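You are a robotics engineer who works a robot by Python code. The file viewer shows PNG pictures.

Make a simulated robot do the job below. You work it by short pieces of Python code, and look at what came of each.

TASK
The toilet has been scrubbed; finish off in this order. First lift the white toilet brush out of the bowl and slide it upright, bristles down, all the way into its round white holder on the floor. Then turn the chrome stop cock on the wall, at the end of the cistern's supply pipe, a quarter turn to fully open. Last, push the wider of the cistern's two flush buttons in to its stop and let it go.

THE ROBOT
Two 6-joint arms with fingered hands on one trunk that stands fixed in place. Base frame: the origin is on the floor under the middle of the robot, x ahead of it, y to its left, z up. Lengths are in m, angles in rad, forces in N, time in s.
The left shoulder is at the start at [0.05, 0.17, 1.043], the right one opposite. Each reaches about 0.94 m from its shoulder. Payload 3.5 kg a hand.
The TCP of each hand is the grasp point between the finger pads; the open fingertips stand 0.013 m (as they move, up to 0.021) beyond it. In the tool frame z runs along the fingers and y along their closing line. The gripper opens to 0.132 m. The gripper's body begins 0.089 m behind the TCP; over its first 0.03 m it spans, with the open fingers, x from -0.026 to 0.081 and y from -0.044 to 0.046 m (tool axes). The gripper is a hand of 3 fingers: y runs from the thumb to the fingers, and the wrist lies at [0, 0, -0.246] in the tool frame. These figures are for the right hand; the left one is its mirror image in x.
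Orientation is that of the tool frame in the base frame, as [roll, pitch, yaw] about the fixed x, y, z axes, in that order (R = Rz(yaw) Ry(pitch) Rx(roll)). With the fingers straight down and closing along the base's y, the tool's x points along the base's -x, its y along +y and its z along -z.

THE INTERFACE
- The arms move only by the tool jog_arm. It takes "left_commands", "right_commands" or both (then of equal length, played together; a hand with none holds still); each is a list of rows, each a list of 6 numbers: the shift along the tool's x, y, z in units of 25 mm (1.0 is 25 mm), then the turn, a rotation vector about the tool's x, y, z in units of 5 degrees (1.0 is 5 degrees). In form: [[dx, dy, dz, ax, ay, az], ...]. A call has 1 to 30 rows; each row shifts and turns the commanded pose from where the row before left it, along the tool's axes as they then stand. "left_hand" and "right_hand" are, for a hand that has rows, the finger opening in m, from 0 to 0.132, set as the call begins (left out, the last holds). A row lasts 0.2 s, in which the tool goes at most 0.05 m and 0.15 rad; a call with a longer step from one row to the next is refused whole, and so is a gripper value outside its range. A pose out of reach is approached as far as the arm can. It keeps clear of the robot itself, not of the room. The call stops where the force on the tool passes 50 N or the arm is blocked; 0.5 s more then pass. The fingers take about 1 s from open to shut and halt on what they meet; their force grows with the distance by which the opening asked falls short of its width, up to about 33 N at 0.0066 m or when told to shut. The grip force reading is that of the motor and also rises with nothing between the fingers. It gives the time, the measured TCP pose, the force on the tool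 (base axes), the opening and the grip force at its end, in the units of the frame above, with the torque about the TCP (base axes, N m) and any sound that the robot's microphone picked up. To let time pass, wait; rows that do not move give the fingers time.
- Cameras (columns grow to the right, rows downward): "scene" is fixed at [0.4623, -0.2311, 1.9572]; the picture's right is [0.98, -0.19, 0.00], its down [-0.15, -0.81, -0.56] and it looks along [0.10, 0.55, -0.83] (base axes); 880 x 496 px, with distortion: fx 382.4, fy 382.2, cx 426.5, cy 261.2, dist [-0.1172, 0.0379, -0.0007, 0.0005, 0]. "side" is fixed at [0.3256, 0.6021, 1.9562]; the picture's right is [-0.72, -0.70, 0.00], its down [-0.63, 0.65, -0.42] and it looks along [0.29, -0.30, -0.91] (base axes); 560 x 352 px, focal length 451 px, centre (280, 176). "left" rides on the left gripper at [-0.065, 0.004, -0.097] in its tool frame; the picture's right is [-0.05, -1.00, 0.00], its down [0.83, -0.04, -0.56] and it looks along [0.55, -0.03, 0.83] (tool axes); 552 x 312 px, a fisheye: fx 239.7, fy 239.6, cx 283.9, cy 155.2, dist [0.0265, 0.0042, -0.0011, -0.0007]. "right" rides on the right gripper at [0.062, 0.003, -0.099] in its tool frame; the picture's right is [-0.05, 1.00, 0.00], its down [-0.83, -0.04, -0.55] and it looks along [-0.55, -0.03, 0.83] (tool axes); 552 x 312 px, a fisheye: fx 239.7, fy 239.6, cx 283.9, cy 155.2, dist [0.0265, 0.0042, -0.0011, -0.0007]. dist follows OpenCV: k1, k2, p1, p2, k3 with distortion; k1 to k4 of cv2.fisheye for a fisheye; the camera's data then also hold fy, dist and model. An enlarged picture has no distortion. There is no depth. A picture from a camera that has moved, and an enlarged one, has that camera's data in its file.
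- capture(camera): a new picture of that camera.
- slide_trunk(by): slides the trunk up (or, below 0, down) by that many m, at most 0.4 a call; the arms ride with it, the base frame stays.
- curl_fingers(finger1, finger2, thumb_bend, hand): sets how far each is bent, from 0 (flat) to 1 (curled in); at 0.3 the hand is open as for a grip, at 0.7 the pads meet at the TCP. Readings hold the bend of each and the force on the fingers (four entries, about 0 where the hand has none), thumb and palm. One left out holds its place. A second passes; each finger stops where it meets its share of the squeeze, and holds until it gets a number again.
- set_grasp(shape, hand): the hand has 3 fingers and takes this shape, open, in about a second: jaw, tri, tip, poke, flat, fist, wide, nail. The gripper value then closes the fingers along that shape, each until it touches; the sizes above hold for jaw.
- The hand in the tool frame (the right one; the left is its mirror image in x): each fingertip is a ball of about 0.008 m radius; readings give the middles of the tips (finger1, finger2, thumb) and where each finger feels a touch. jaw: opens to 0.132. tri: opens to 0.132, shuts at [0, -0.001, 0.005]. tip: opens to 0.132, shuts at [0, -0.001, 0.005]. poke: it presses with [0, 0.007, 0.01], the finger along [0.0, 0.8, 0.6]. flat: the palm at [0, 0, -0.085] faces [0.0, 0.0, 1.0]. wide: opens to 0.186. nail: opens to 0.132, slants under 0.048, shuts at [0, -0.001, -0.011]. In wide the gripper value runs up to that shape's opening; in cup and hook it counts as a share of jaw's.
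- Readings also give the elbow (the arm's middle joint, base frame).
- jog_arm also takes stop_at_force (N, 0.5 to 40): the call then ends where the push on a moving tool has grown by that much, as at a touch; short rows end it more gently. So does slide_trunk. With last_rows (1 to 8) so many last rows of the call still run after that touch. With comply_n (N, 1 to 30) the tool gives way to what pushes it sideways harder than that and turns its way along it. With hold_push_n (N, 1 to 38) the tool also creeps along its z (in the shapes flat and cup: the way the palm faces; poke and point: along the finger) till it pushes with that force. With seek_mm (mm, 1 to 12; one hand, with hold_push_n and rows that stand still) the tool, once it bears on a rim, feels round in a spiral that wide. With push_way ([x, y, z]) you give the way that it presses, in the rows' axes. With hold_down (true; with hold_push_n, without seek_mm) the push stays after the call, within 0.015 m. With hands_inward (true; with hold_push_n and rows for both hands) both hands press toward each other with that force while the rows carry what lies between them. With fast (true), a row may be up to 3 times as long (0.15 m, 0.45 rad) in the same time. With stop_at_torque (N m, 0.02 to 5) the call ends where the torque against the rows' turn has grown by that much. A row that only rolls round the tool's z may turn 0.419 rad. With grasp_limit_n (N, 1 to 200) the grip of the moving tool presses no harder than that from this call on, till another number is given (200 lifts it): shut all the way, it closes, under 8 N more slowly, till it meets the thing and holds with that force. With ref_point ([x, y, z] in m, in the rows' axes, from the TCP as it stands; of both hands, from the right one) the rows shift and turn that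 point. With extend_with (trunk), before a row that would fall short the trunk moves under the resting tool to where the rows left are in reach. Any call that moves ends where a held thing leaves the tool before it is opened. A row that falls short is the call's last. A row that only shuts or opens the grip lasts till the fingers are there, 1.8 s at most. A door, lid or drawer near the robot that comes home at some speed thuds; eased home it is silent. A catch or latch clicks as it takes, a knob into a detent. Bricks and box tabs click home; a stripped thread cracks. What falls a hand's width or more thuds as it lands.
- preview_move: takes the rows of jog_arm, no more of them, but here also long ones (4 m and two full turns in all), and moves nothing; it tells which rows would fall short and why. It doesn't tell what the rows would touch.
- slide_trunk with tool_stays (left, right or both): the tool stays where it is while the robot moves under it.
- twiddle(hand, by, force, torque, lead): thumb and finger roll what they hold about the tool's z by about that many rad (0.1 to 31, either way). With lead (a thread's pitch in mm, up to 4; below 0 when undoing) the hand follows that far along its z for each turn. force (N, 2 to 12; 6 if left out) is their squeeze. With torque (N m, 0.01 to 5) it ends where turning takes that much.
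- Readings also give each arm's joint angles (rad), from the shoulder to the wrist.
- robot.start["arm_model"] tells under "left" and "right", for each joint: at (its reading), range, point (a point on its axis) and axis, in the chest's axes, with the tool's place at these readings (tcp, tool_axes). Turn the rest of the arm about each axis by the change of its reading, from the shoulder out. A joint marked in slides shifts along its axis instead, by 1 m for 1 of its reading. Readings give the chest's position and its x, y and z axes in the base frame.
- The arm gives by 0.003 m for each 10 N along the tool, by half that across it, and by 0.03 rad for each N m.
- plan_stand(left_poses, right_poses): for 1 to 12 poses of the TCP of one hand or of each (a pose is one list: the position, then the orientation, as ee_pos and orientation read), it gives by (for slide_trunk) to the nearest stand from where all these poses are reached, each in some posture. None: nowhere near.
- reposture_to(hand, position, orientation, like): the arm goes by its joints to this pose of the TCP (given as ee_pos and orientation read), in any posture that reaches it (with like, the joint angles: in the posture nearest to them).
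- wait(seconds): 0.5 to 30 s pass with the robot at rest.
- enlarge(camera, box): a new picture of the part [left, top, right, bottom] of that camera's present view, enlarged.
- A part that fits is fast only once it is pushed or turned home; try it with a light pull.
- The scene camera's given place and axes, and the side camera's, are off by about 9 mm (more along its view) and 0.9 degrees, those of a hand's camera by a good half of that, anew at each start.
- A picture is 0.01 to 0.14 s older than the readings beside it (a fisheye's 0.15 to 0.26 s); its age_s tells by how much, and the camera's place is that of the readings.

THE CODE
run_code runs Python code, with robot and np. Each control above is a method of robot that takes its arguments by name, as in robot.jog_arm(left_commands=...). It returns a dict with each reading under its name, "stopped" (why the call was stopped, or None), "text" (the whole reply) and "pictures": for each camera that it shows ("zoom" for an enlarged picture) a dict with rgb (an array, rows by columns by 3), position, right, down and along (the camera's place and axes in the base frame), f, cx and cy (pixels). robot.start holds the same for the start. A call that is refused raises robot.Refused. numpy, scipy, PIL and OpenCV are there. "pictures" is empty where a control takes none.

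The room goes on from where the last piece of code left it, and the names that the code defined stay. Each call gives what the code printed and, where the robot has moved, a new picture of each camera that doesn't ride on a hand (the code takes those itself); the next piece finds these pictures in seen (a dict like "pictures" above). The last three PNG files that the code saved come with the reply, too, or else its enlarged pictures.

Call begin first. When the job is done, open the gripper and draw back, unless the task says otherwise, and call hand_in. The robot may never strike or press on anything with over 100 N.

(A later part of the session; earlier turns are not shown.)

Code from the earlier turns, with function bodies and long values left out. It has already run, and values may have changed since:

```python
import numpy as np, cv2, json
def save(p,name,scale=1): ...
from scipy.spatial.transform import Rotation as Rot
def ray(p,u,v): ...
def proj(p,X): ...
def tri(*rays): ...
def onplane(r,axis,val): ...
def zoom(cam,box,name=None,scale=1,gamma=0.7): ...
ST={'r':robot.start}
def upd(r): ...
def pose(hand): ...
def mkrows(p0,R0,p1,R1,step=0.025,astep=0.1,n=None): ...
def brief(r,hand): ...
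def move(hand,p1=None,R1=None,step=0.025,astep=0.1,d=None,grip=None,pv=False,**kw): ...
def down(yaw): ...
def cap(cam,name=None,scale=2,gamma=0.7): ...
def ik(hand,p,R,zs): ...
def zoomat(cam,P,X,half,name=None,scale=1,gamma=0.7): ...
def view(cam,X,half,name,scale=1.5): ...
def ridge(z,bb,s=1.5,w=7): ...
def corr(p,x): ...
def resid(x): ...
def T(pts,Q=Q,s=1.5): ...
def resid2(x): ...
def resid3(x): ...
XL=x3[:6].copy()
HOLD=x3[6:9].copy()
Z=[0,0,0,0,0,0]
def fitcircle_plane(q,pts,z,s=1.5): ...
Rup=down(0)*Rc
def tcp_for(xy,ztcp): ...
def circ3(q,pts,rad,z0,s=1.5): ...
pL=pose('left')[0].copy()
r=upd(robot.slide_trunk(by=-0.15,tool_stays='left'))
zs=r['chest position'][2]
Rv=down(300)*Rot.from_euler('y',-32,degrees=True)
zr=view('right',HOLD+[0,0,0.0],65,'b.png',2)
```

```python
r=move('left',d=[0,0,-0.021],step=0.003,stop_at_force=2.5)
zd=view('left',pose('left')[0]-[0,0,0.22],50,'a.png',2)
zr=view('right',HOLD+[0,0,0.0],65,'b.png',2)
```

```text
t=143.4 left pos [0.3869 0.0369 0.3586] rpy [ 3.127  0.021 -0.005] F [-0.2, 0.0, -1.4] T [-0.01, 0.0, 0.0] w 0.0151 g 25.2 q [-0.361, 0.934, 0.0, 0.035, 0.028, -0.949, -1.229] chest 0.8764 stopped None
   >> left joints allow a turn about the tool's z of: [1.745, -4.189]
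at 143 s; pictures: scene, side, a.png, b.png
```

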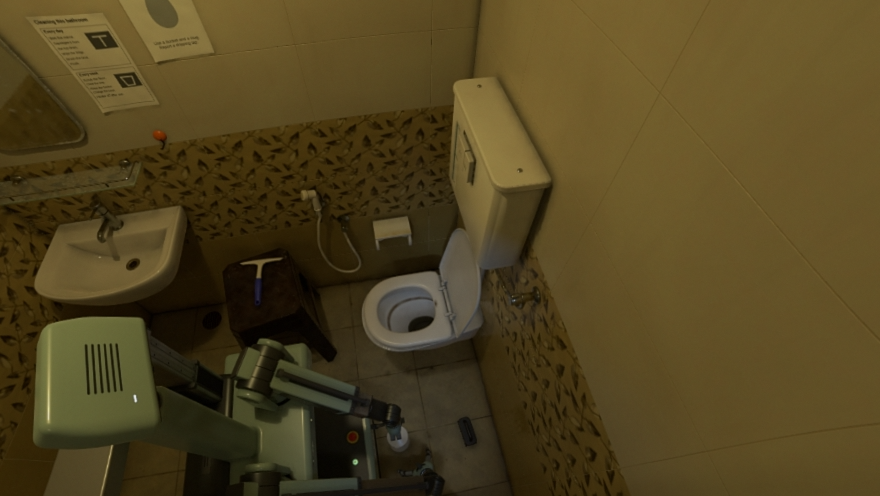

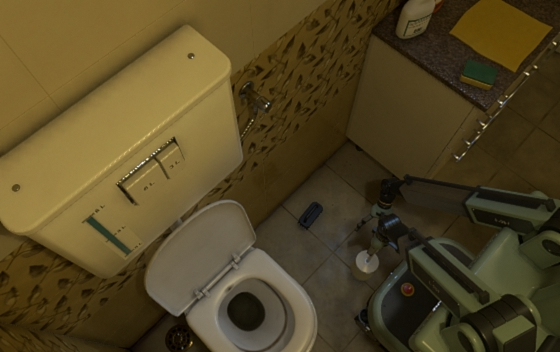

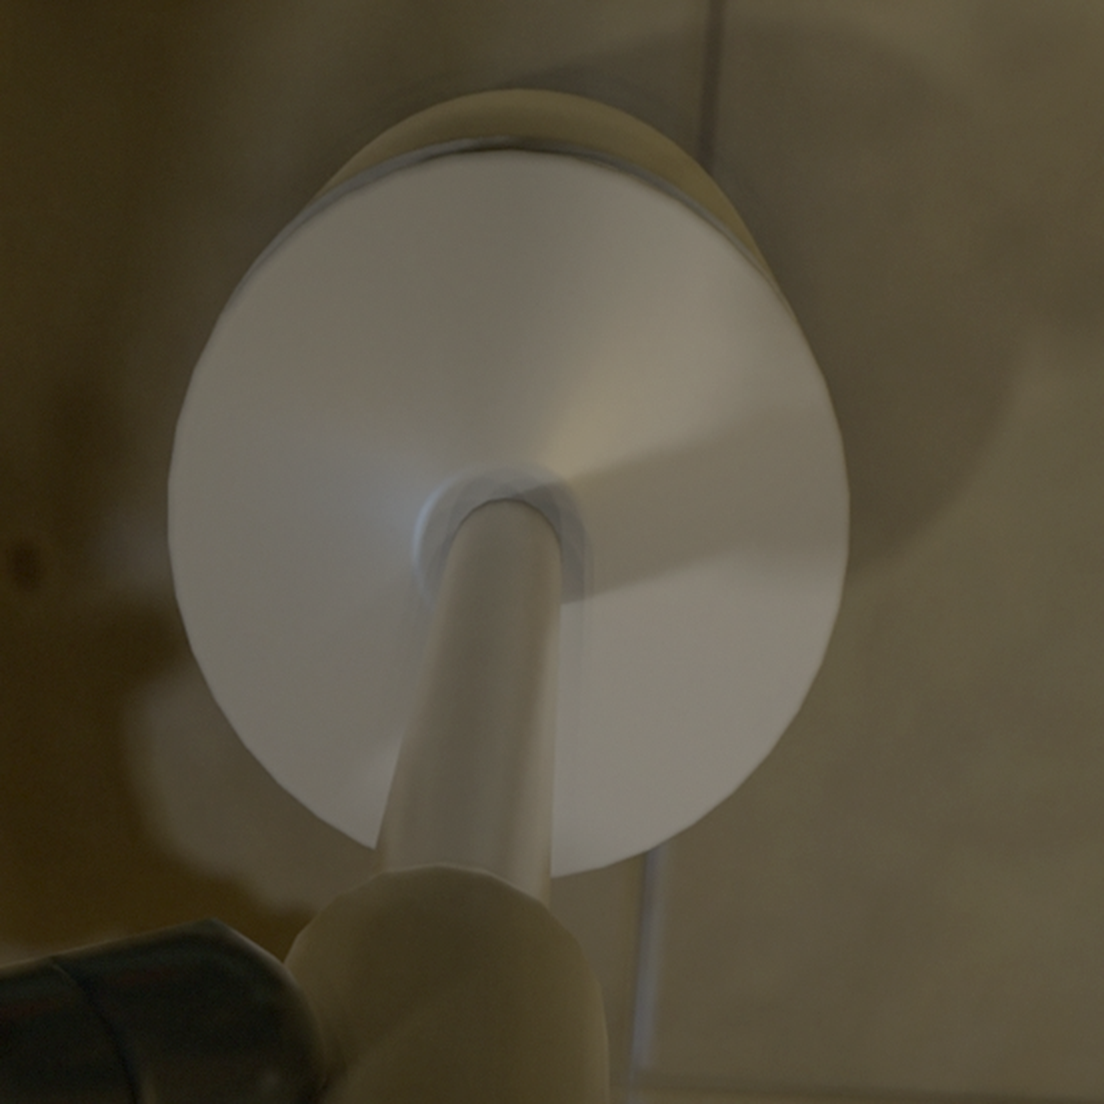

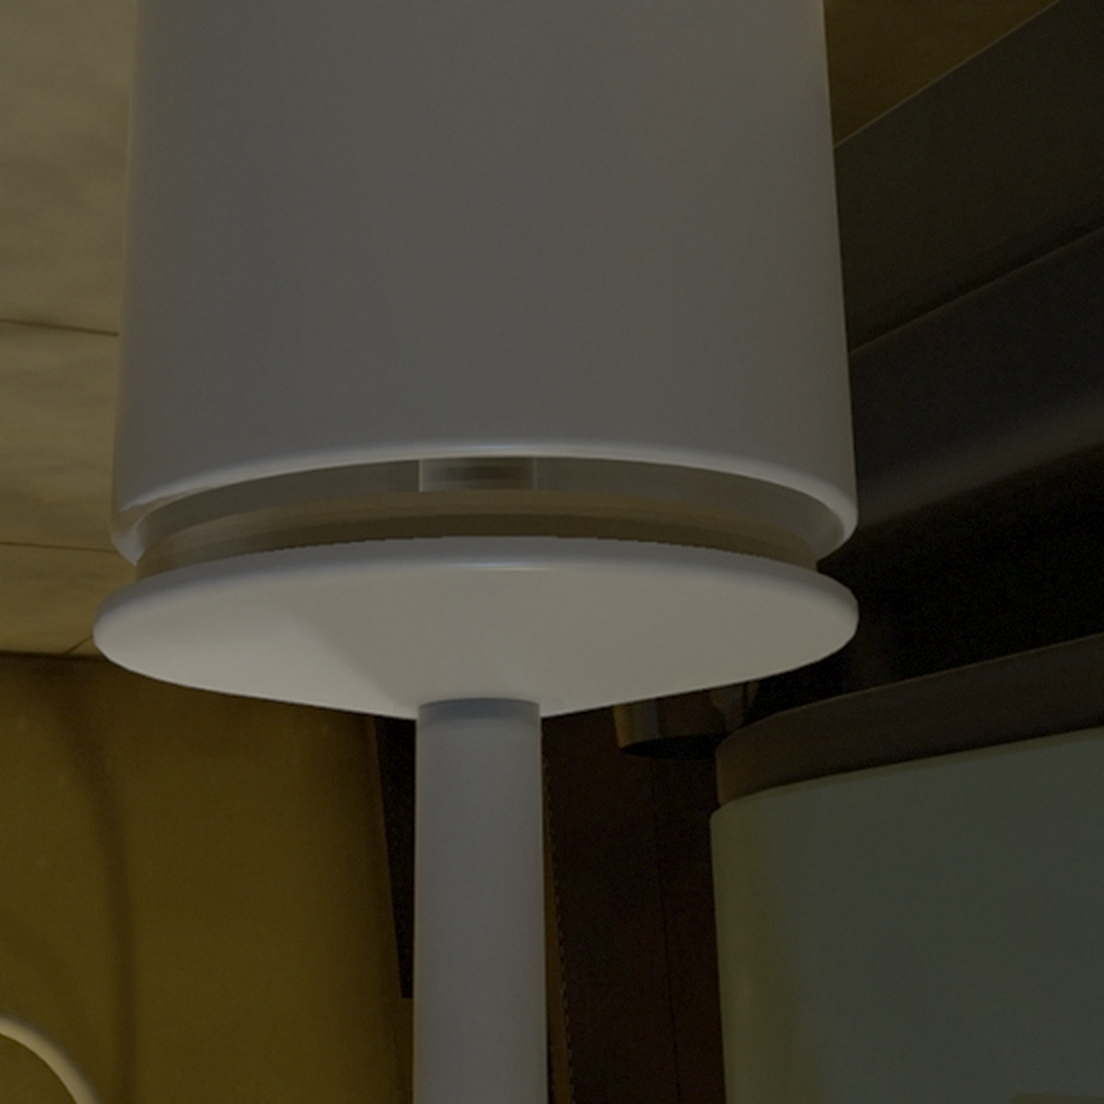

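```python
r=move('left',d=[-0.001,-0.0002,-0.0015],step=0.001)
zr=view('right',HOLD+[0,0,0.0],65,'c.png',2)
r=move('left',d=[0,0,-0.010],step=0.0005,stop_at_force=2.5)
r=upd(robot.wait(seconds=3)); print(r.get('left_mean force'),r['left_ee_pos'])
zd=view('left',pose('left')[0]-[0,0,0.22],50,'a.png',2)
zr=view('right',HOLD+[0,0,0.0],65,'b.png',2)
```

```text
t=144.2 left pos [0.3862 0.0369 0.3572] rpy [ 3.127  0.021 -0.005] F [-0.7, -0.2, -1.6] T [-0.01, -0.01, 0.01] w 0.0151 g 24.9 q [-0.361, 0.929, 0.0, 0.035, 0.028, -0.942, -1.229] chest 0.8764 stopped None
   >> left joints allow a turn about the tool's z of: [1.745, -4.189]
t=146.1 left pos [0.3866 0.0364 0.3563] rpy [ 3.127  0.021 -0.005] F [0.4, 0.7, -0.3] T [0.0, -0.02, 0.02] w 0.0151 g 25.0 q [-0.363, 0.927, 0.0, 0.037, 0.028, -0.941, -1.229] chest 0.8764 stopped stopped in row 7 (left hand): the force on the tool changed by as much as was asked; the commanded pose now lies on the row's line, as far along as the tool got
   >> left joints allow a turn about the tool's z of: [1.745, -4.189]
   >> stopped in row 7 (left hand): the force on the tool changed by as much as was asked; the commanded pose now lies on the row's line, as far along as the tool got
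[0.12, -0.24, -0.62] [0.3867, 0.0364, 0.3563]
at 149 s; pictures: scene, side, c.png, a.png, b.png
```

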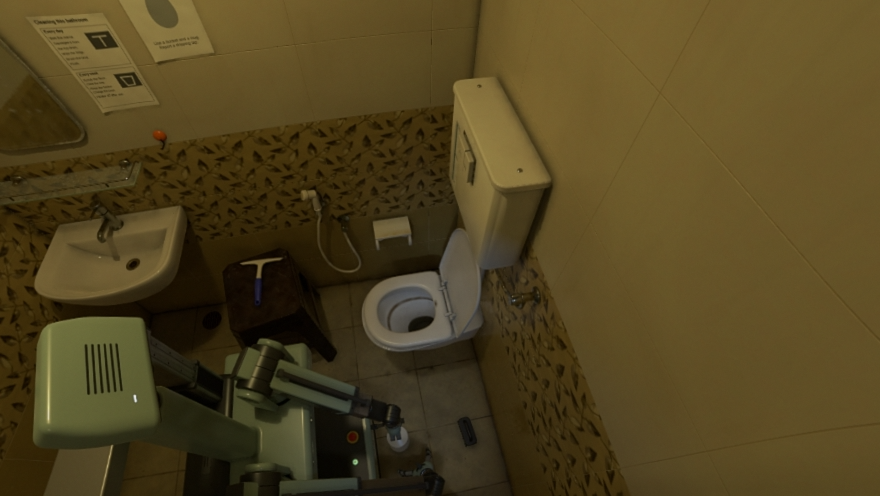

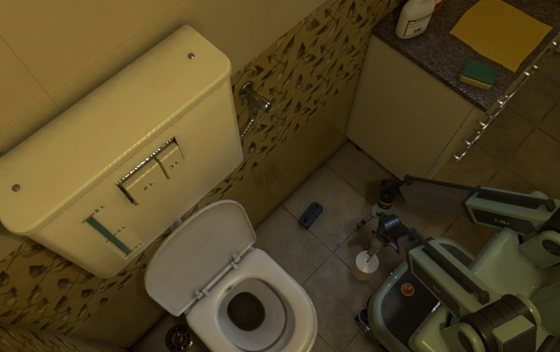

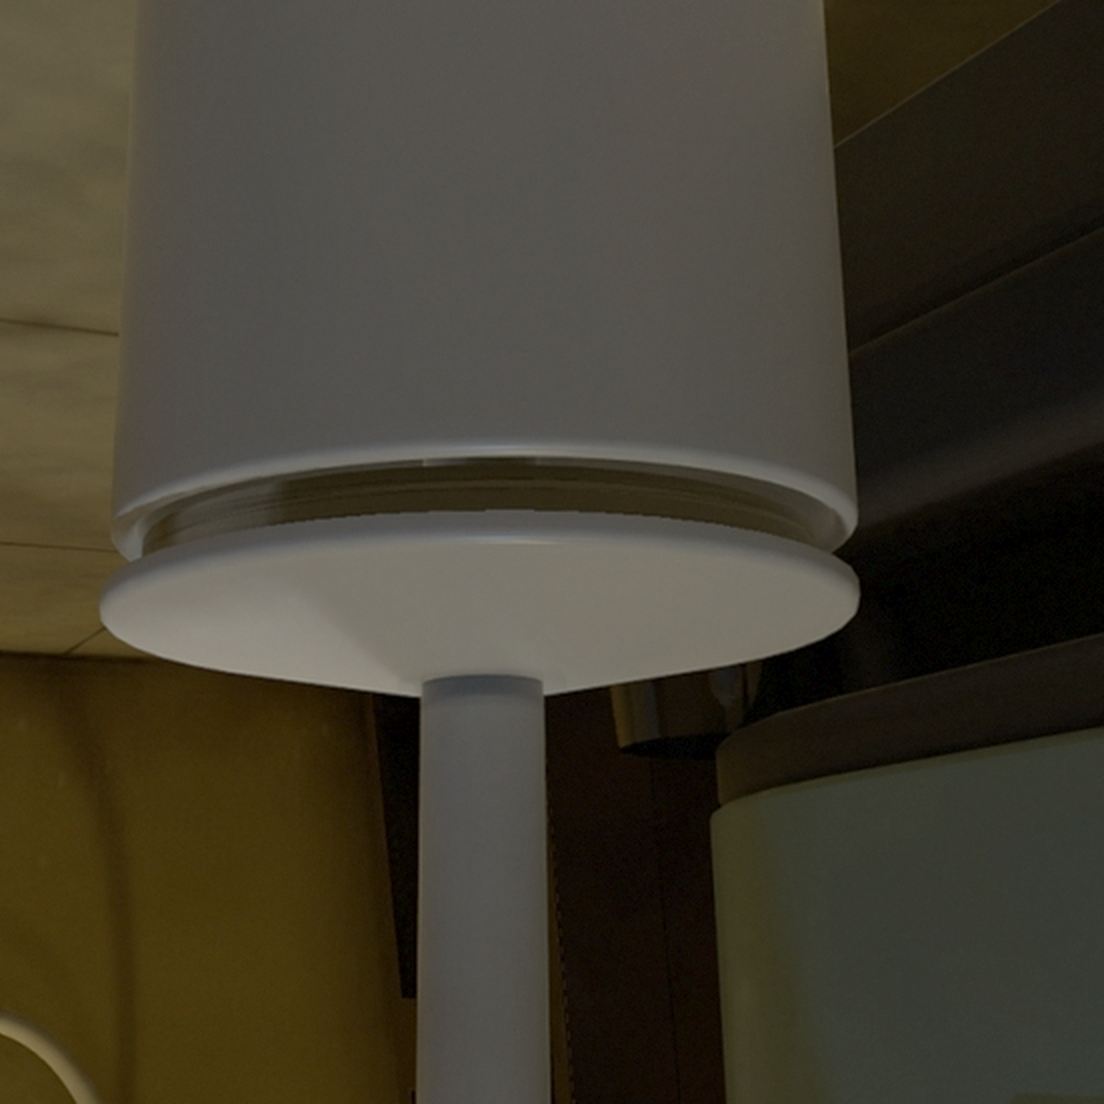

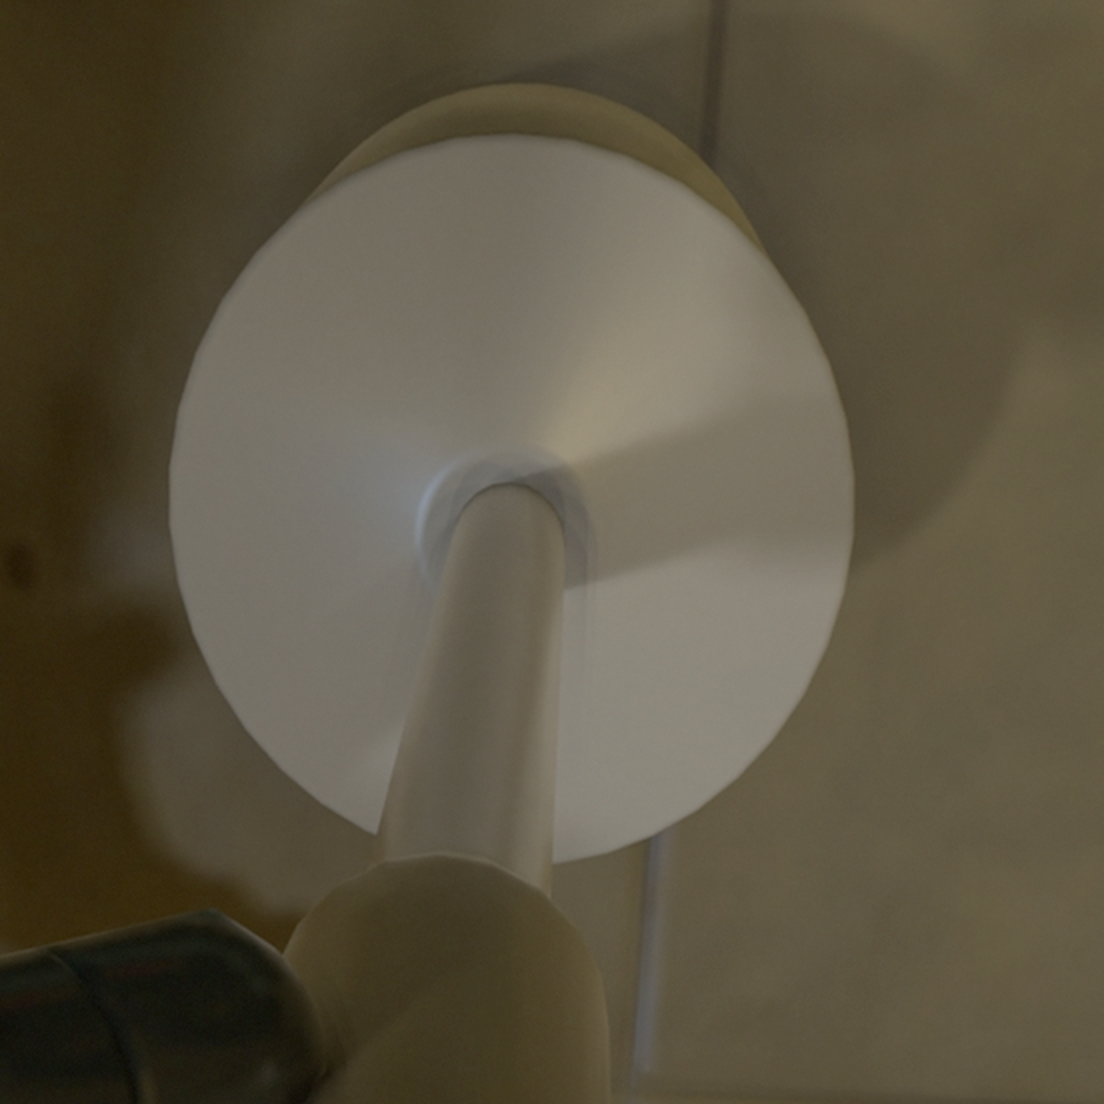

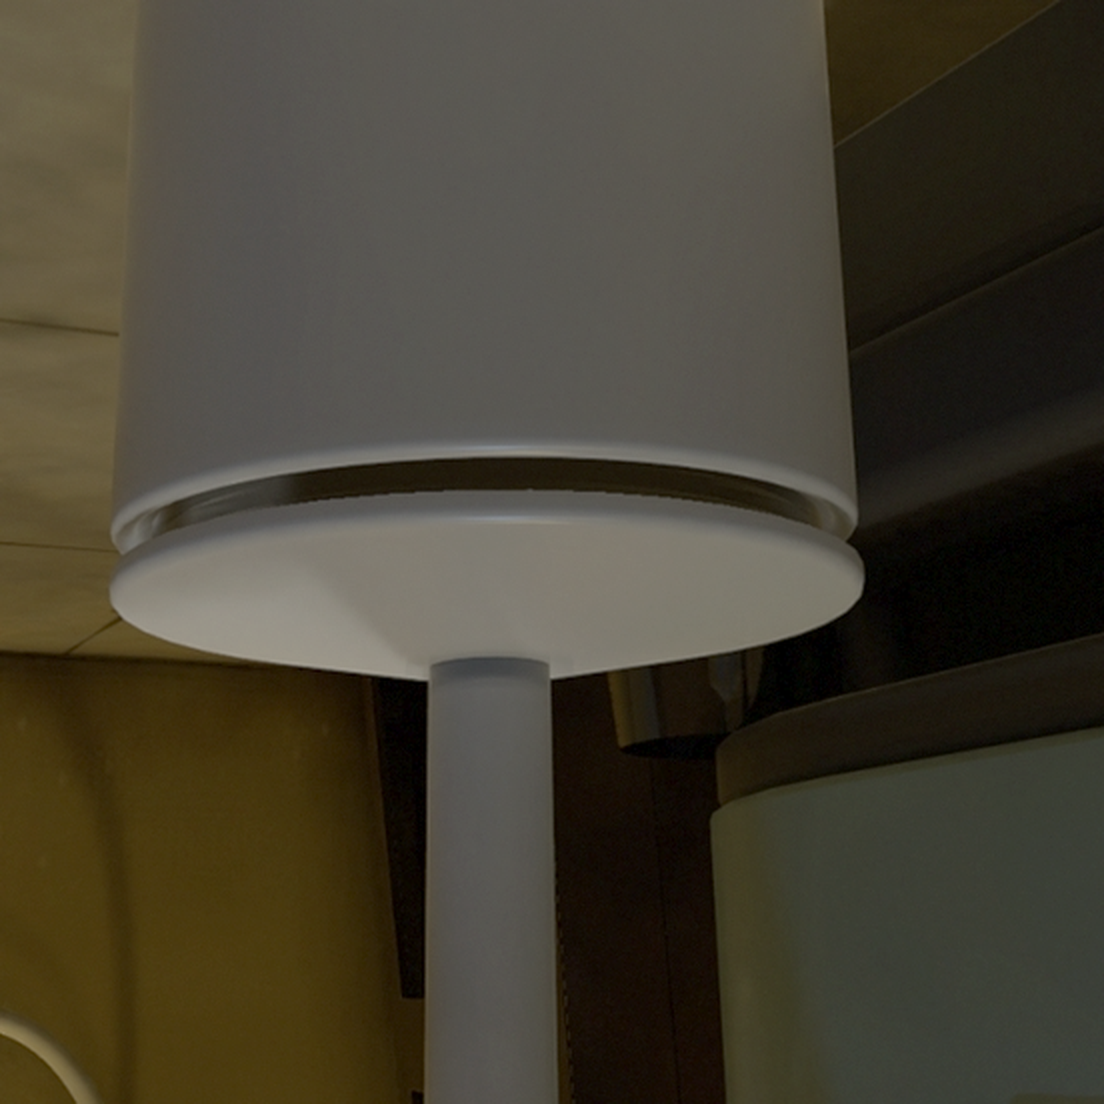

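```python
r=upd(robot.jog_arm(left_commands=[Z]*4,left_hand=0.0,grasp_limit_n=5)); brief(r,'left')
r=upd(robot.jog_arm(left_commands=[Z]*5,left_hand=0.024)); brief(r,'left')
r=upd(robot.jog_arm(left_commands=[Z]*6,left_hand=0.075)); brief(r,'left')
r=upd(robot.wait(seconds=1.5)); brief(r,'left')
P=cap('left','a.png')
zr=view('right',HOLD+[0,0,0.0],65,'b.png',2)
P=cap('right','c.png')
```

```text
t=150.3 left pos [0.3867 0.0364 0.3568] rpy [ 3.127  0.021 -0.005] F [0.1, 0.3, 0.6] T [0.01, -0.02, 0.04] w 0.0152 g 5.6 q [-0.363, 0.929, 0.0, 0.037, 0.028, -0.942, -1.227] chest 0.8765 stopped None
   >> left joints allow a turn about the tool's z of: [1.745, -4.189]
t=152.1 left pos [0.3867 0.0364 0.3565] rpy [ 3.127  0.021 -0.005] F [-0.2, -1.0, 0.1] T [0.01, -0.01, 0.01] w 0.0214 g 0.1 q [-0.363, 0.927, 0.0, 0.037, 0.028, -0.941, -1.229] chest 0.8765 stopped None
   >> left joints allow a turn about the tool's z of: [1.745, -4.189]
t=154.1 left pos [0.3866 0.0364 0.3565] rpy [ 3.127  0.021 -0.005] F [-0.2, 0.3, -0.3] T [0.0, 0.01, 0.0] w 0.075 g 0.0 q [-0.363, 0.927, 0.0, 0.037, 0.028, -0.941, -1.229] chest 0.8765 stopped None
   >> left joints allow a turn about the tool's z of: [1.745, -4.189]
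t=155.6 left pos [0.3866 0.0364 0.3565] rpy [ 3.127  0.021 -0.005] F [1.4, 0.5, -0.5] T [-0.03, -0.03, 0.01] w 0.075 g 0.1 q [-0.363, 0.927, 0.0, 0.037, 0.028, -0.941, -1.229] chest 0.8765 stopped None
at 156 s; pictures: scene, side, a.png, b.png, c.png
```

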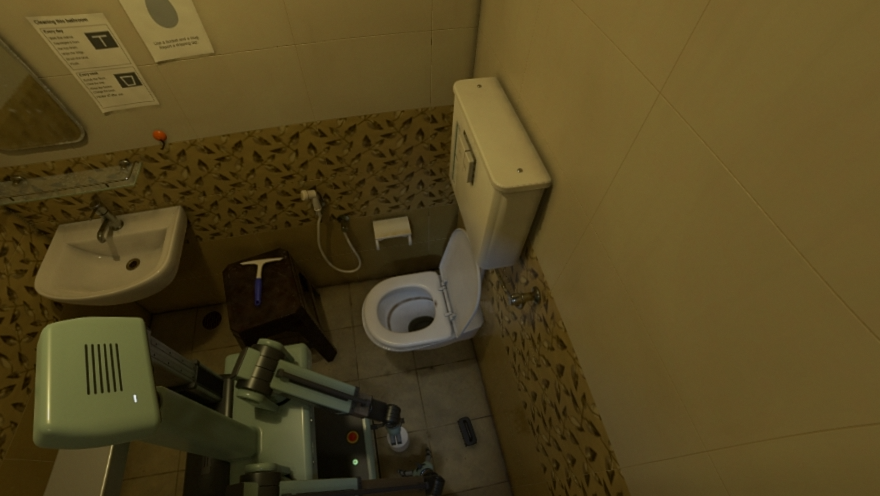

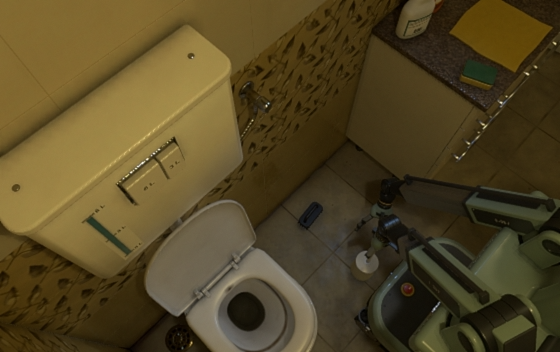

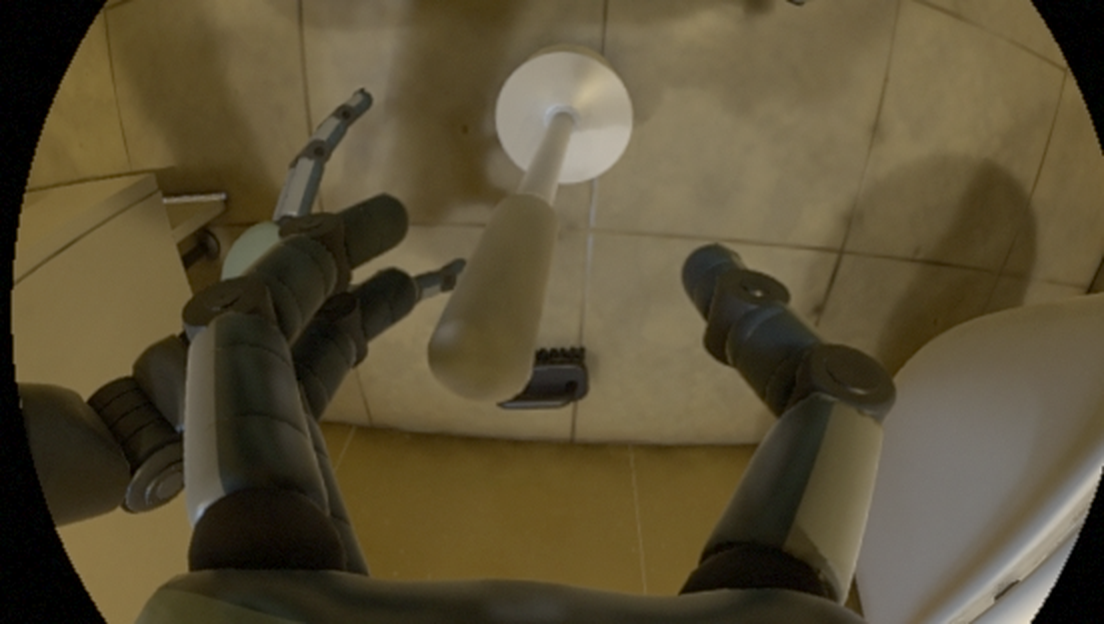

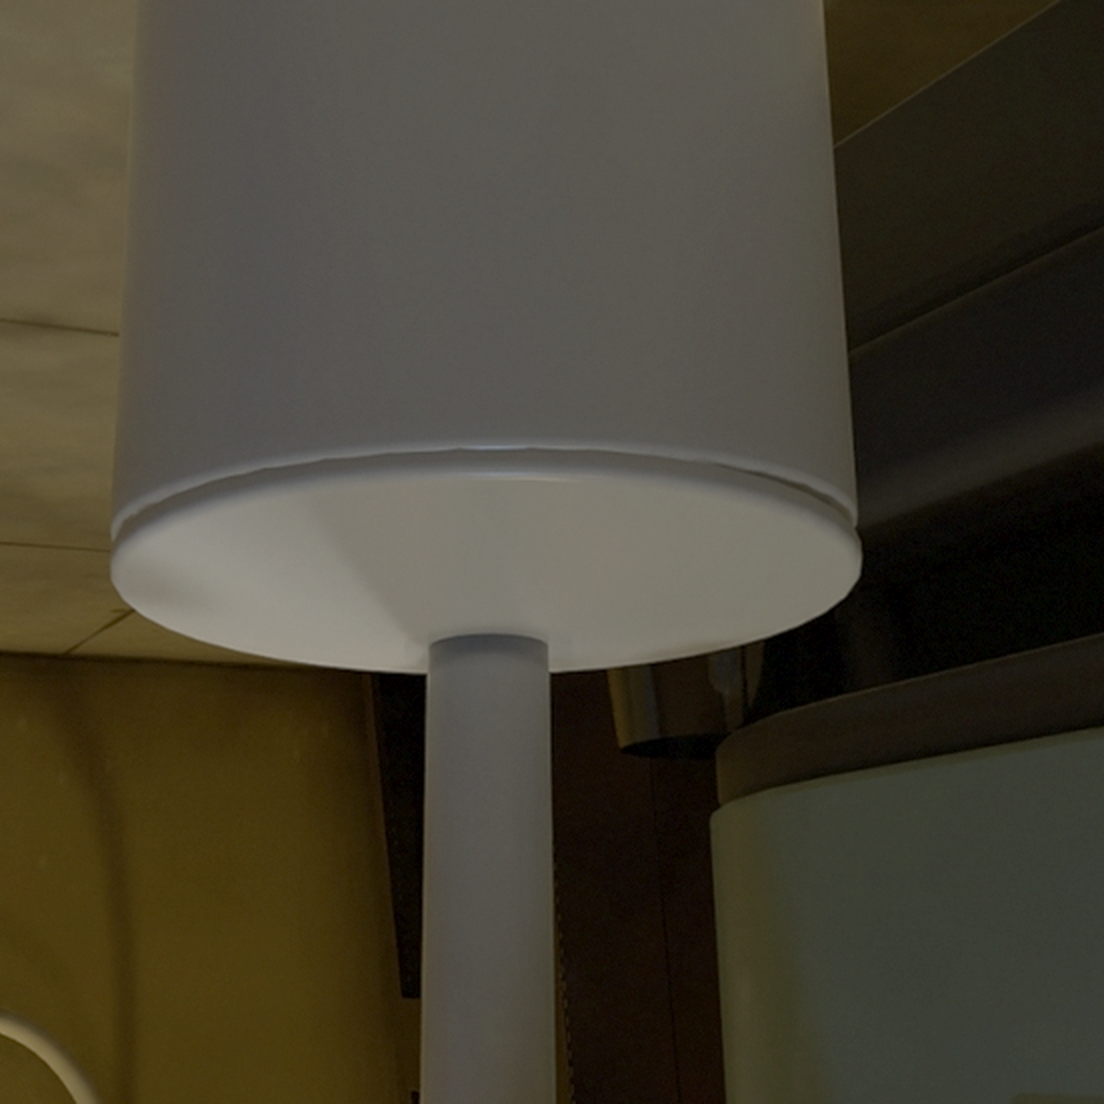

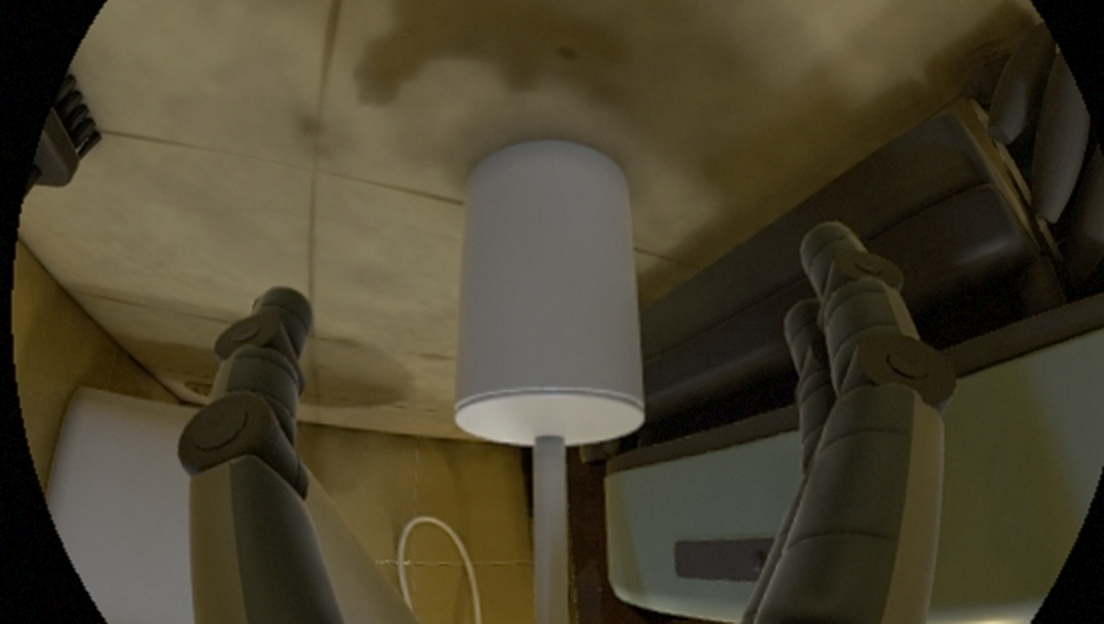

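```python
r=upd(robot.slide_trunk(by=0.10,stop_at_force=3)); brief(r,'left'); brief(r,'right')
r=upd(robot.slide_trunk(by=0.10)); brief(r,'left'); brief(r,'right')
zd=view('left',[0.385,0.03,0.25],60,'a.png',1.5)
P=cap('right','b.png')
zr=view('right',HOLD+[0,0,0.05],110,'c.png',1.5)
```

```text
t=162.4 left pos [0.3852 0.0364 0.4544] rpy [ 3.127  0.021 -0.005] F [0.3, -1.0, 0.2] T [-0.02, -0.01, 0.02] w 0.075 g 0.0 q [-0.363, 0.929, 0.0, 0.035, 0.028, -0.942, -1.227] chest 0.9731 stopped None
t=162.4 right pos [ 0.4399 -0.0801  0.2394] rpy [-3.141  0.56  -1.048] F [0.3, -0.8, 0.0] T [-0.03, 0.01, 0.0] w 0.1318 g 0.1 q [0.052, 0.714, 0.0, 0.276, 0.525, -1.1, 2.234] chest 0.9731 stopped None
t=164.0 left pos [0.3853 0.0364 0.5548] rpy [ 3.127  0.021 -0.005] F [-0.6, 0.2, 0.4] T [-0.02, 0.03, -0.01] w 0.075 g 0.1 q [-0.363, 0.927, 0.0, 0.035, 0.028, -0.941, -1.229] chest 1.0739 stopped None
t=164.0 right pos [ 0.4405 -0.0788  0.3378] rpy [-3.141  0.56  -1.048] F [-0.2, -0.1, -0.5] T [-0.02, -0.03, 0.02] w 0.1318 g 0.1 q [0.051, 0.712, 0.0, 0.276, 0.525, -1.1, 2.234] chest 1.0739 stopped None
at 164 s; pictures: scene, side, a.png, b.png, c.png
```

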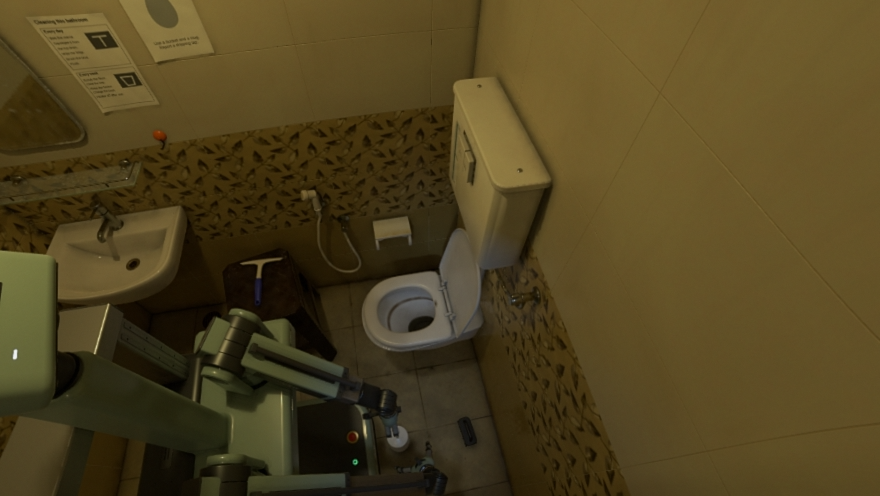

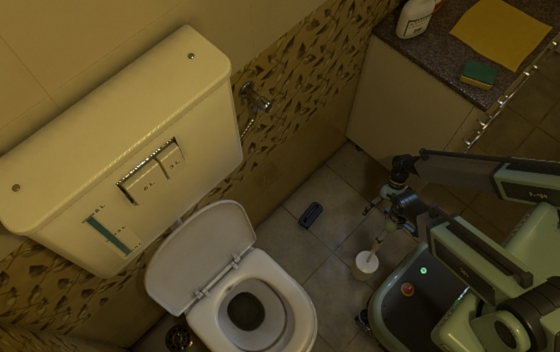

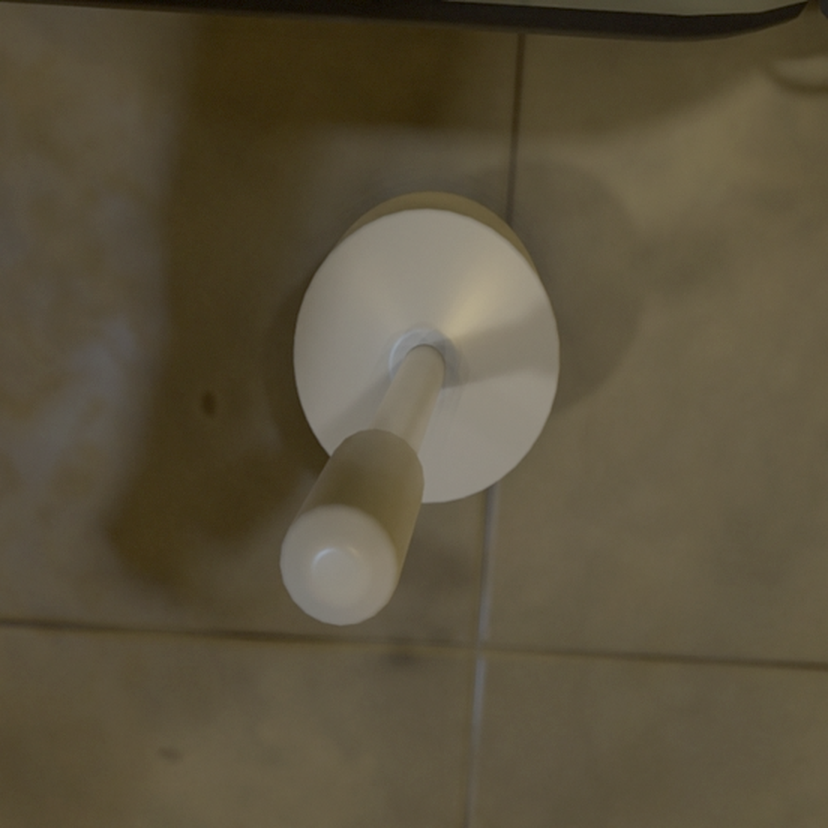

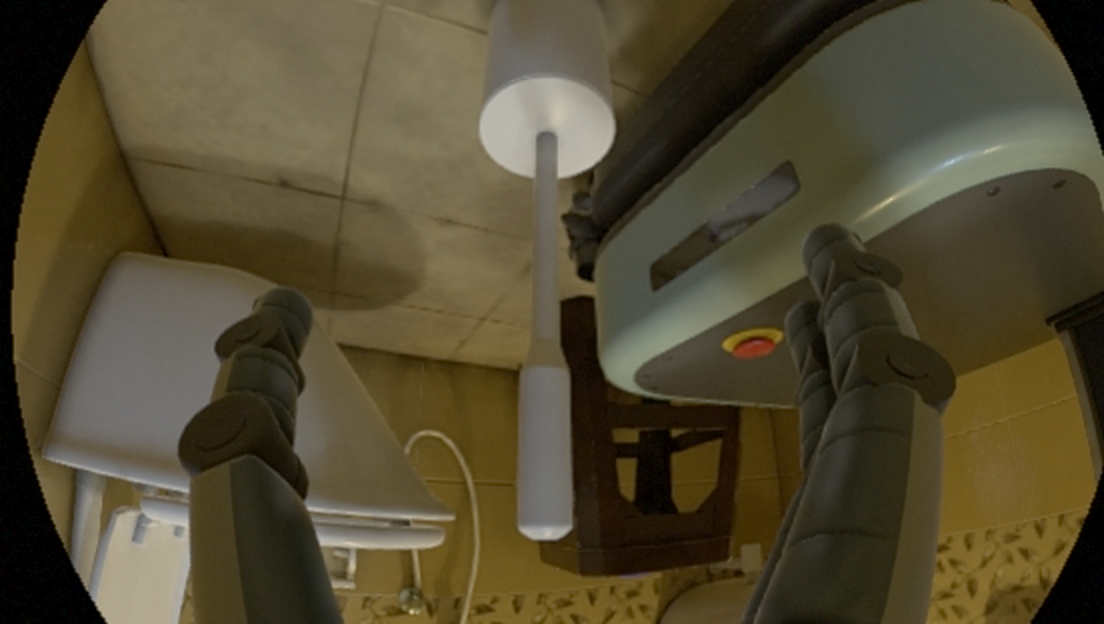

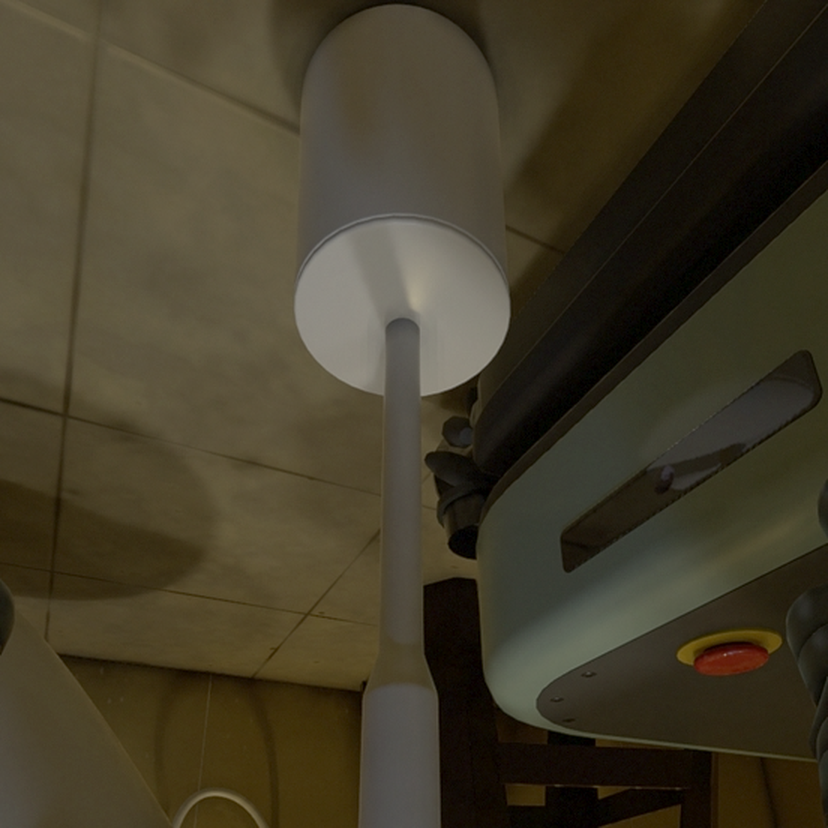

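```python
q=corr(zd,XL)
t=onplane(ray(q,338/1.5,566/1.5),2,0.386); c=fitcircle_plane(q,[(293,355),(560,355),(428,208),(436,502)],0.133)
print(t,c,np.degrees(np.arctan2(np.linalg.norm(t[:2]-c[:2]),0.253)))
move('right',[0.52,-0.20,0.50],down(290),step=0.025,astep=0.1)
move('right',[0.55,-0.20,0.80],down(340),step=0.035,astep=0.12)
move('left',[0.47,0.12,0.68],down(0),step=0.03)
move('left',[0.54,0.18,0.90],down(0),step=0.03)
zs=ST['r']['chest position'][2]
zs3=zoom('side',[225,70,285,130],'a.png',1.5)
zc3=zoom('scene',[490,265,560,325],'b.png')
```

```text
[0.3948 0.0233 0.386 ] [0.3855 0.0372 0.0472] 3.777787044131022
t=166.4 right pos [ 0.5174 -0.2015  0.5014] rpy [-3.136  0.004 -1.223] F [0.1, 0.2, 0.1] T [0.01, 0.03, -0.01] w 0.1318 g 0.0 q [0.066, 0.963, 0.0, 0.15, 0.005, -0.958, 2.723] chest 1.0735 stopped None
   >> right joints allow a turn about the tool's z of: [0.175, -5.76]
t=168.6 right pos [ 0.5512 -0.1987  0.8018] rpy [ 3.135  0.    -0.354] F [-0.8, 0.6, -0.4] T [0.02, -0.01, 0.03] w 0.1318 g 0.0 q [0.052, 1.518, 0.0, 0.084, -0.007, -1.52, 1.873] chest 1.0735 stopped None
   >> right joints allow a turn about the tool's z of: [1.047, -4.887]
t=170.4 left pos [0.4697 0.1224 0.6782] rpy [ 3.138 -0.001  0.005] F [1.0, -0.4, 0.0] T [0.02, -0.01, 0.0] w 0.075 g 0.1 q [-0.112, 1.234, 0.0, 0.028, 0.003, -1.234, -1.456] chest 1.0735 stopped None
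   >> left joints allow a turn about the tool's z of: [1.571, -4.363]
t=172.6 left pos [0.5416 0.1786 0.9008] rpy [-3.138 -0.002 -0.002] F [-0.5, 0.3, 0.6] T [-0.01, 0.01, 0.04] w 0.075 g 0.0 q [0.014, 1.719, 0.0, 0.077, -0.003, -1.717, -1.59] chest 1.0735 stopped None
   >> left joints allow a turn about the tool's z of: [1.396, -4.538]
at 173 s; pictures: scene, side, a.png, b.png
```

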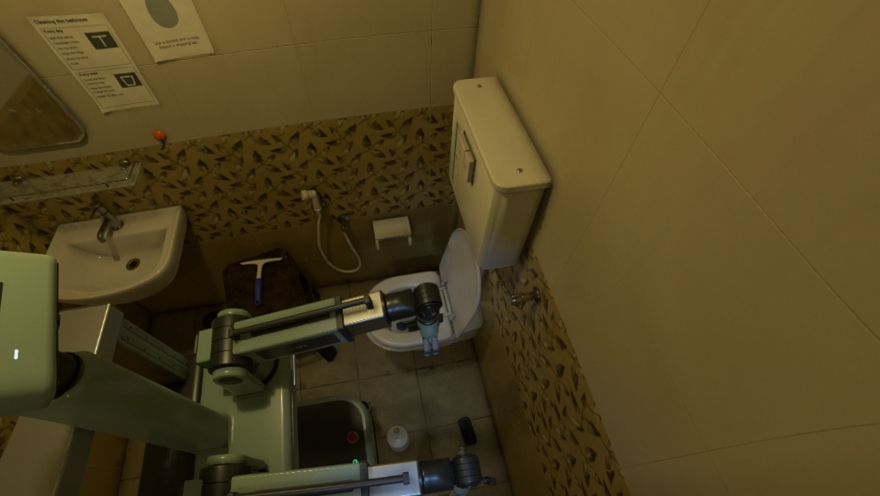

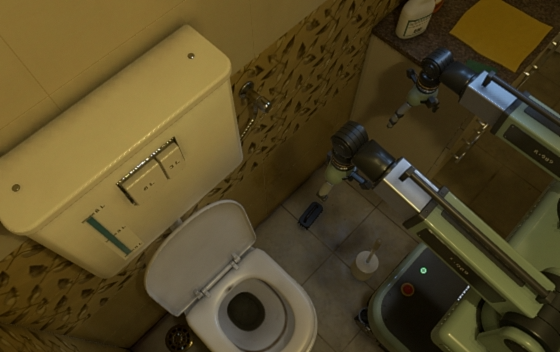

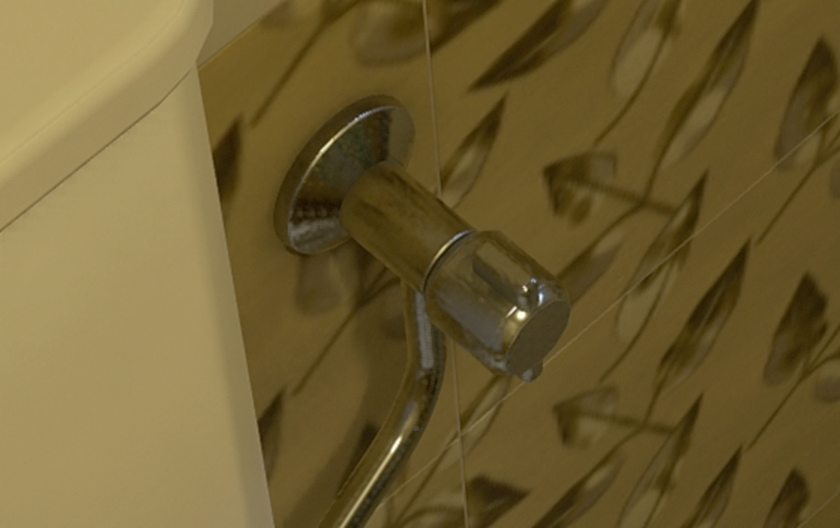

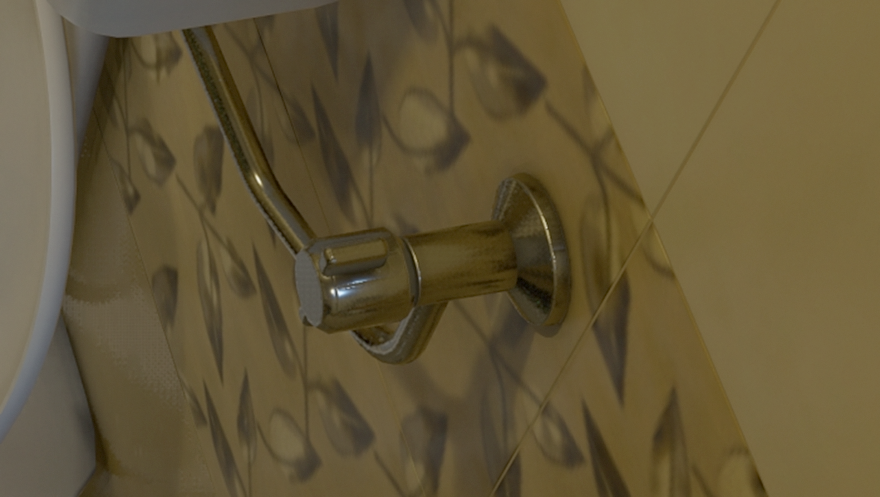

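```python
move('left',[0.53,0.17,0.75],down(100),step=0.03,astep=0.14)
move('left',[0.50,0.17,0.60],down(200),step=0.03,astep=0.14)
print(ik('left',[0.46,0.17,0.36],down(245),zs))
move('left',[0.47,0.17,0.37],down(243),step=0.02,astep=0.1,stop_at_force=5)
P=cap('left','a.png')
zd=view('left',HOLD,45,'b.png',2)
```

```text
t=175.7 left pos [0.5288 0.1689 0.7508] rpy [-3.133 -0.002  1.741] F [-0.9, -0.3, 0.4] T [0.02, 0.01, 0.05] w 0.075 g 0.1 q [-0.002, 1.412, 0.0, 0.068, 0.0, -1.421, 0.173] chest 1.0735 stopped None
   >> left joints allow a turn about the tool's z of: [3.142, -2.793]
t=178.8 left pos [0.5019 0.1716 0.5994] rpy [ 3.137  0.002 -2.793] F [-1.3, -0.6, 1.1] T [-0.01, -0.02, 0.02] w 0.075 g 0.1 q [0.0, 1.103, 0.0, 0.084, -0.005, -1.1, 1.922] chest 1.0735 stopped None
   >> left joints allow a turn about the tool's z of: [4.887, -1.047]
{'L': np.float64(0.622), 'el': np.float64(-48.7), 'pan': np.float64(0.0), 'pitch': np.float64(41.3), 'ok': True}
t=188.6 left pos [0.4694 0.1682 0.3692] rpy [-3.139 -0.004 -2.039] F [-1.1, 0.5, 0.3] T [-0.03, -0.01, 0.0] w 0.075 g 0.1 q [-0.002, 0.74, 0.0, 0.201, 0.009, -0.737, 2.669] chest 1.0735 stopped None
   >> left joints allow a turn about the tool's z of: [5.585, -0.349]
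at 189 s; pictures: scene, side, a.png, b.png
```

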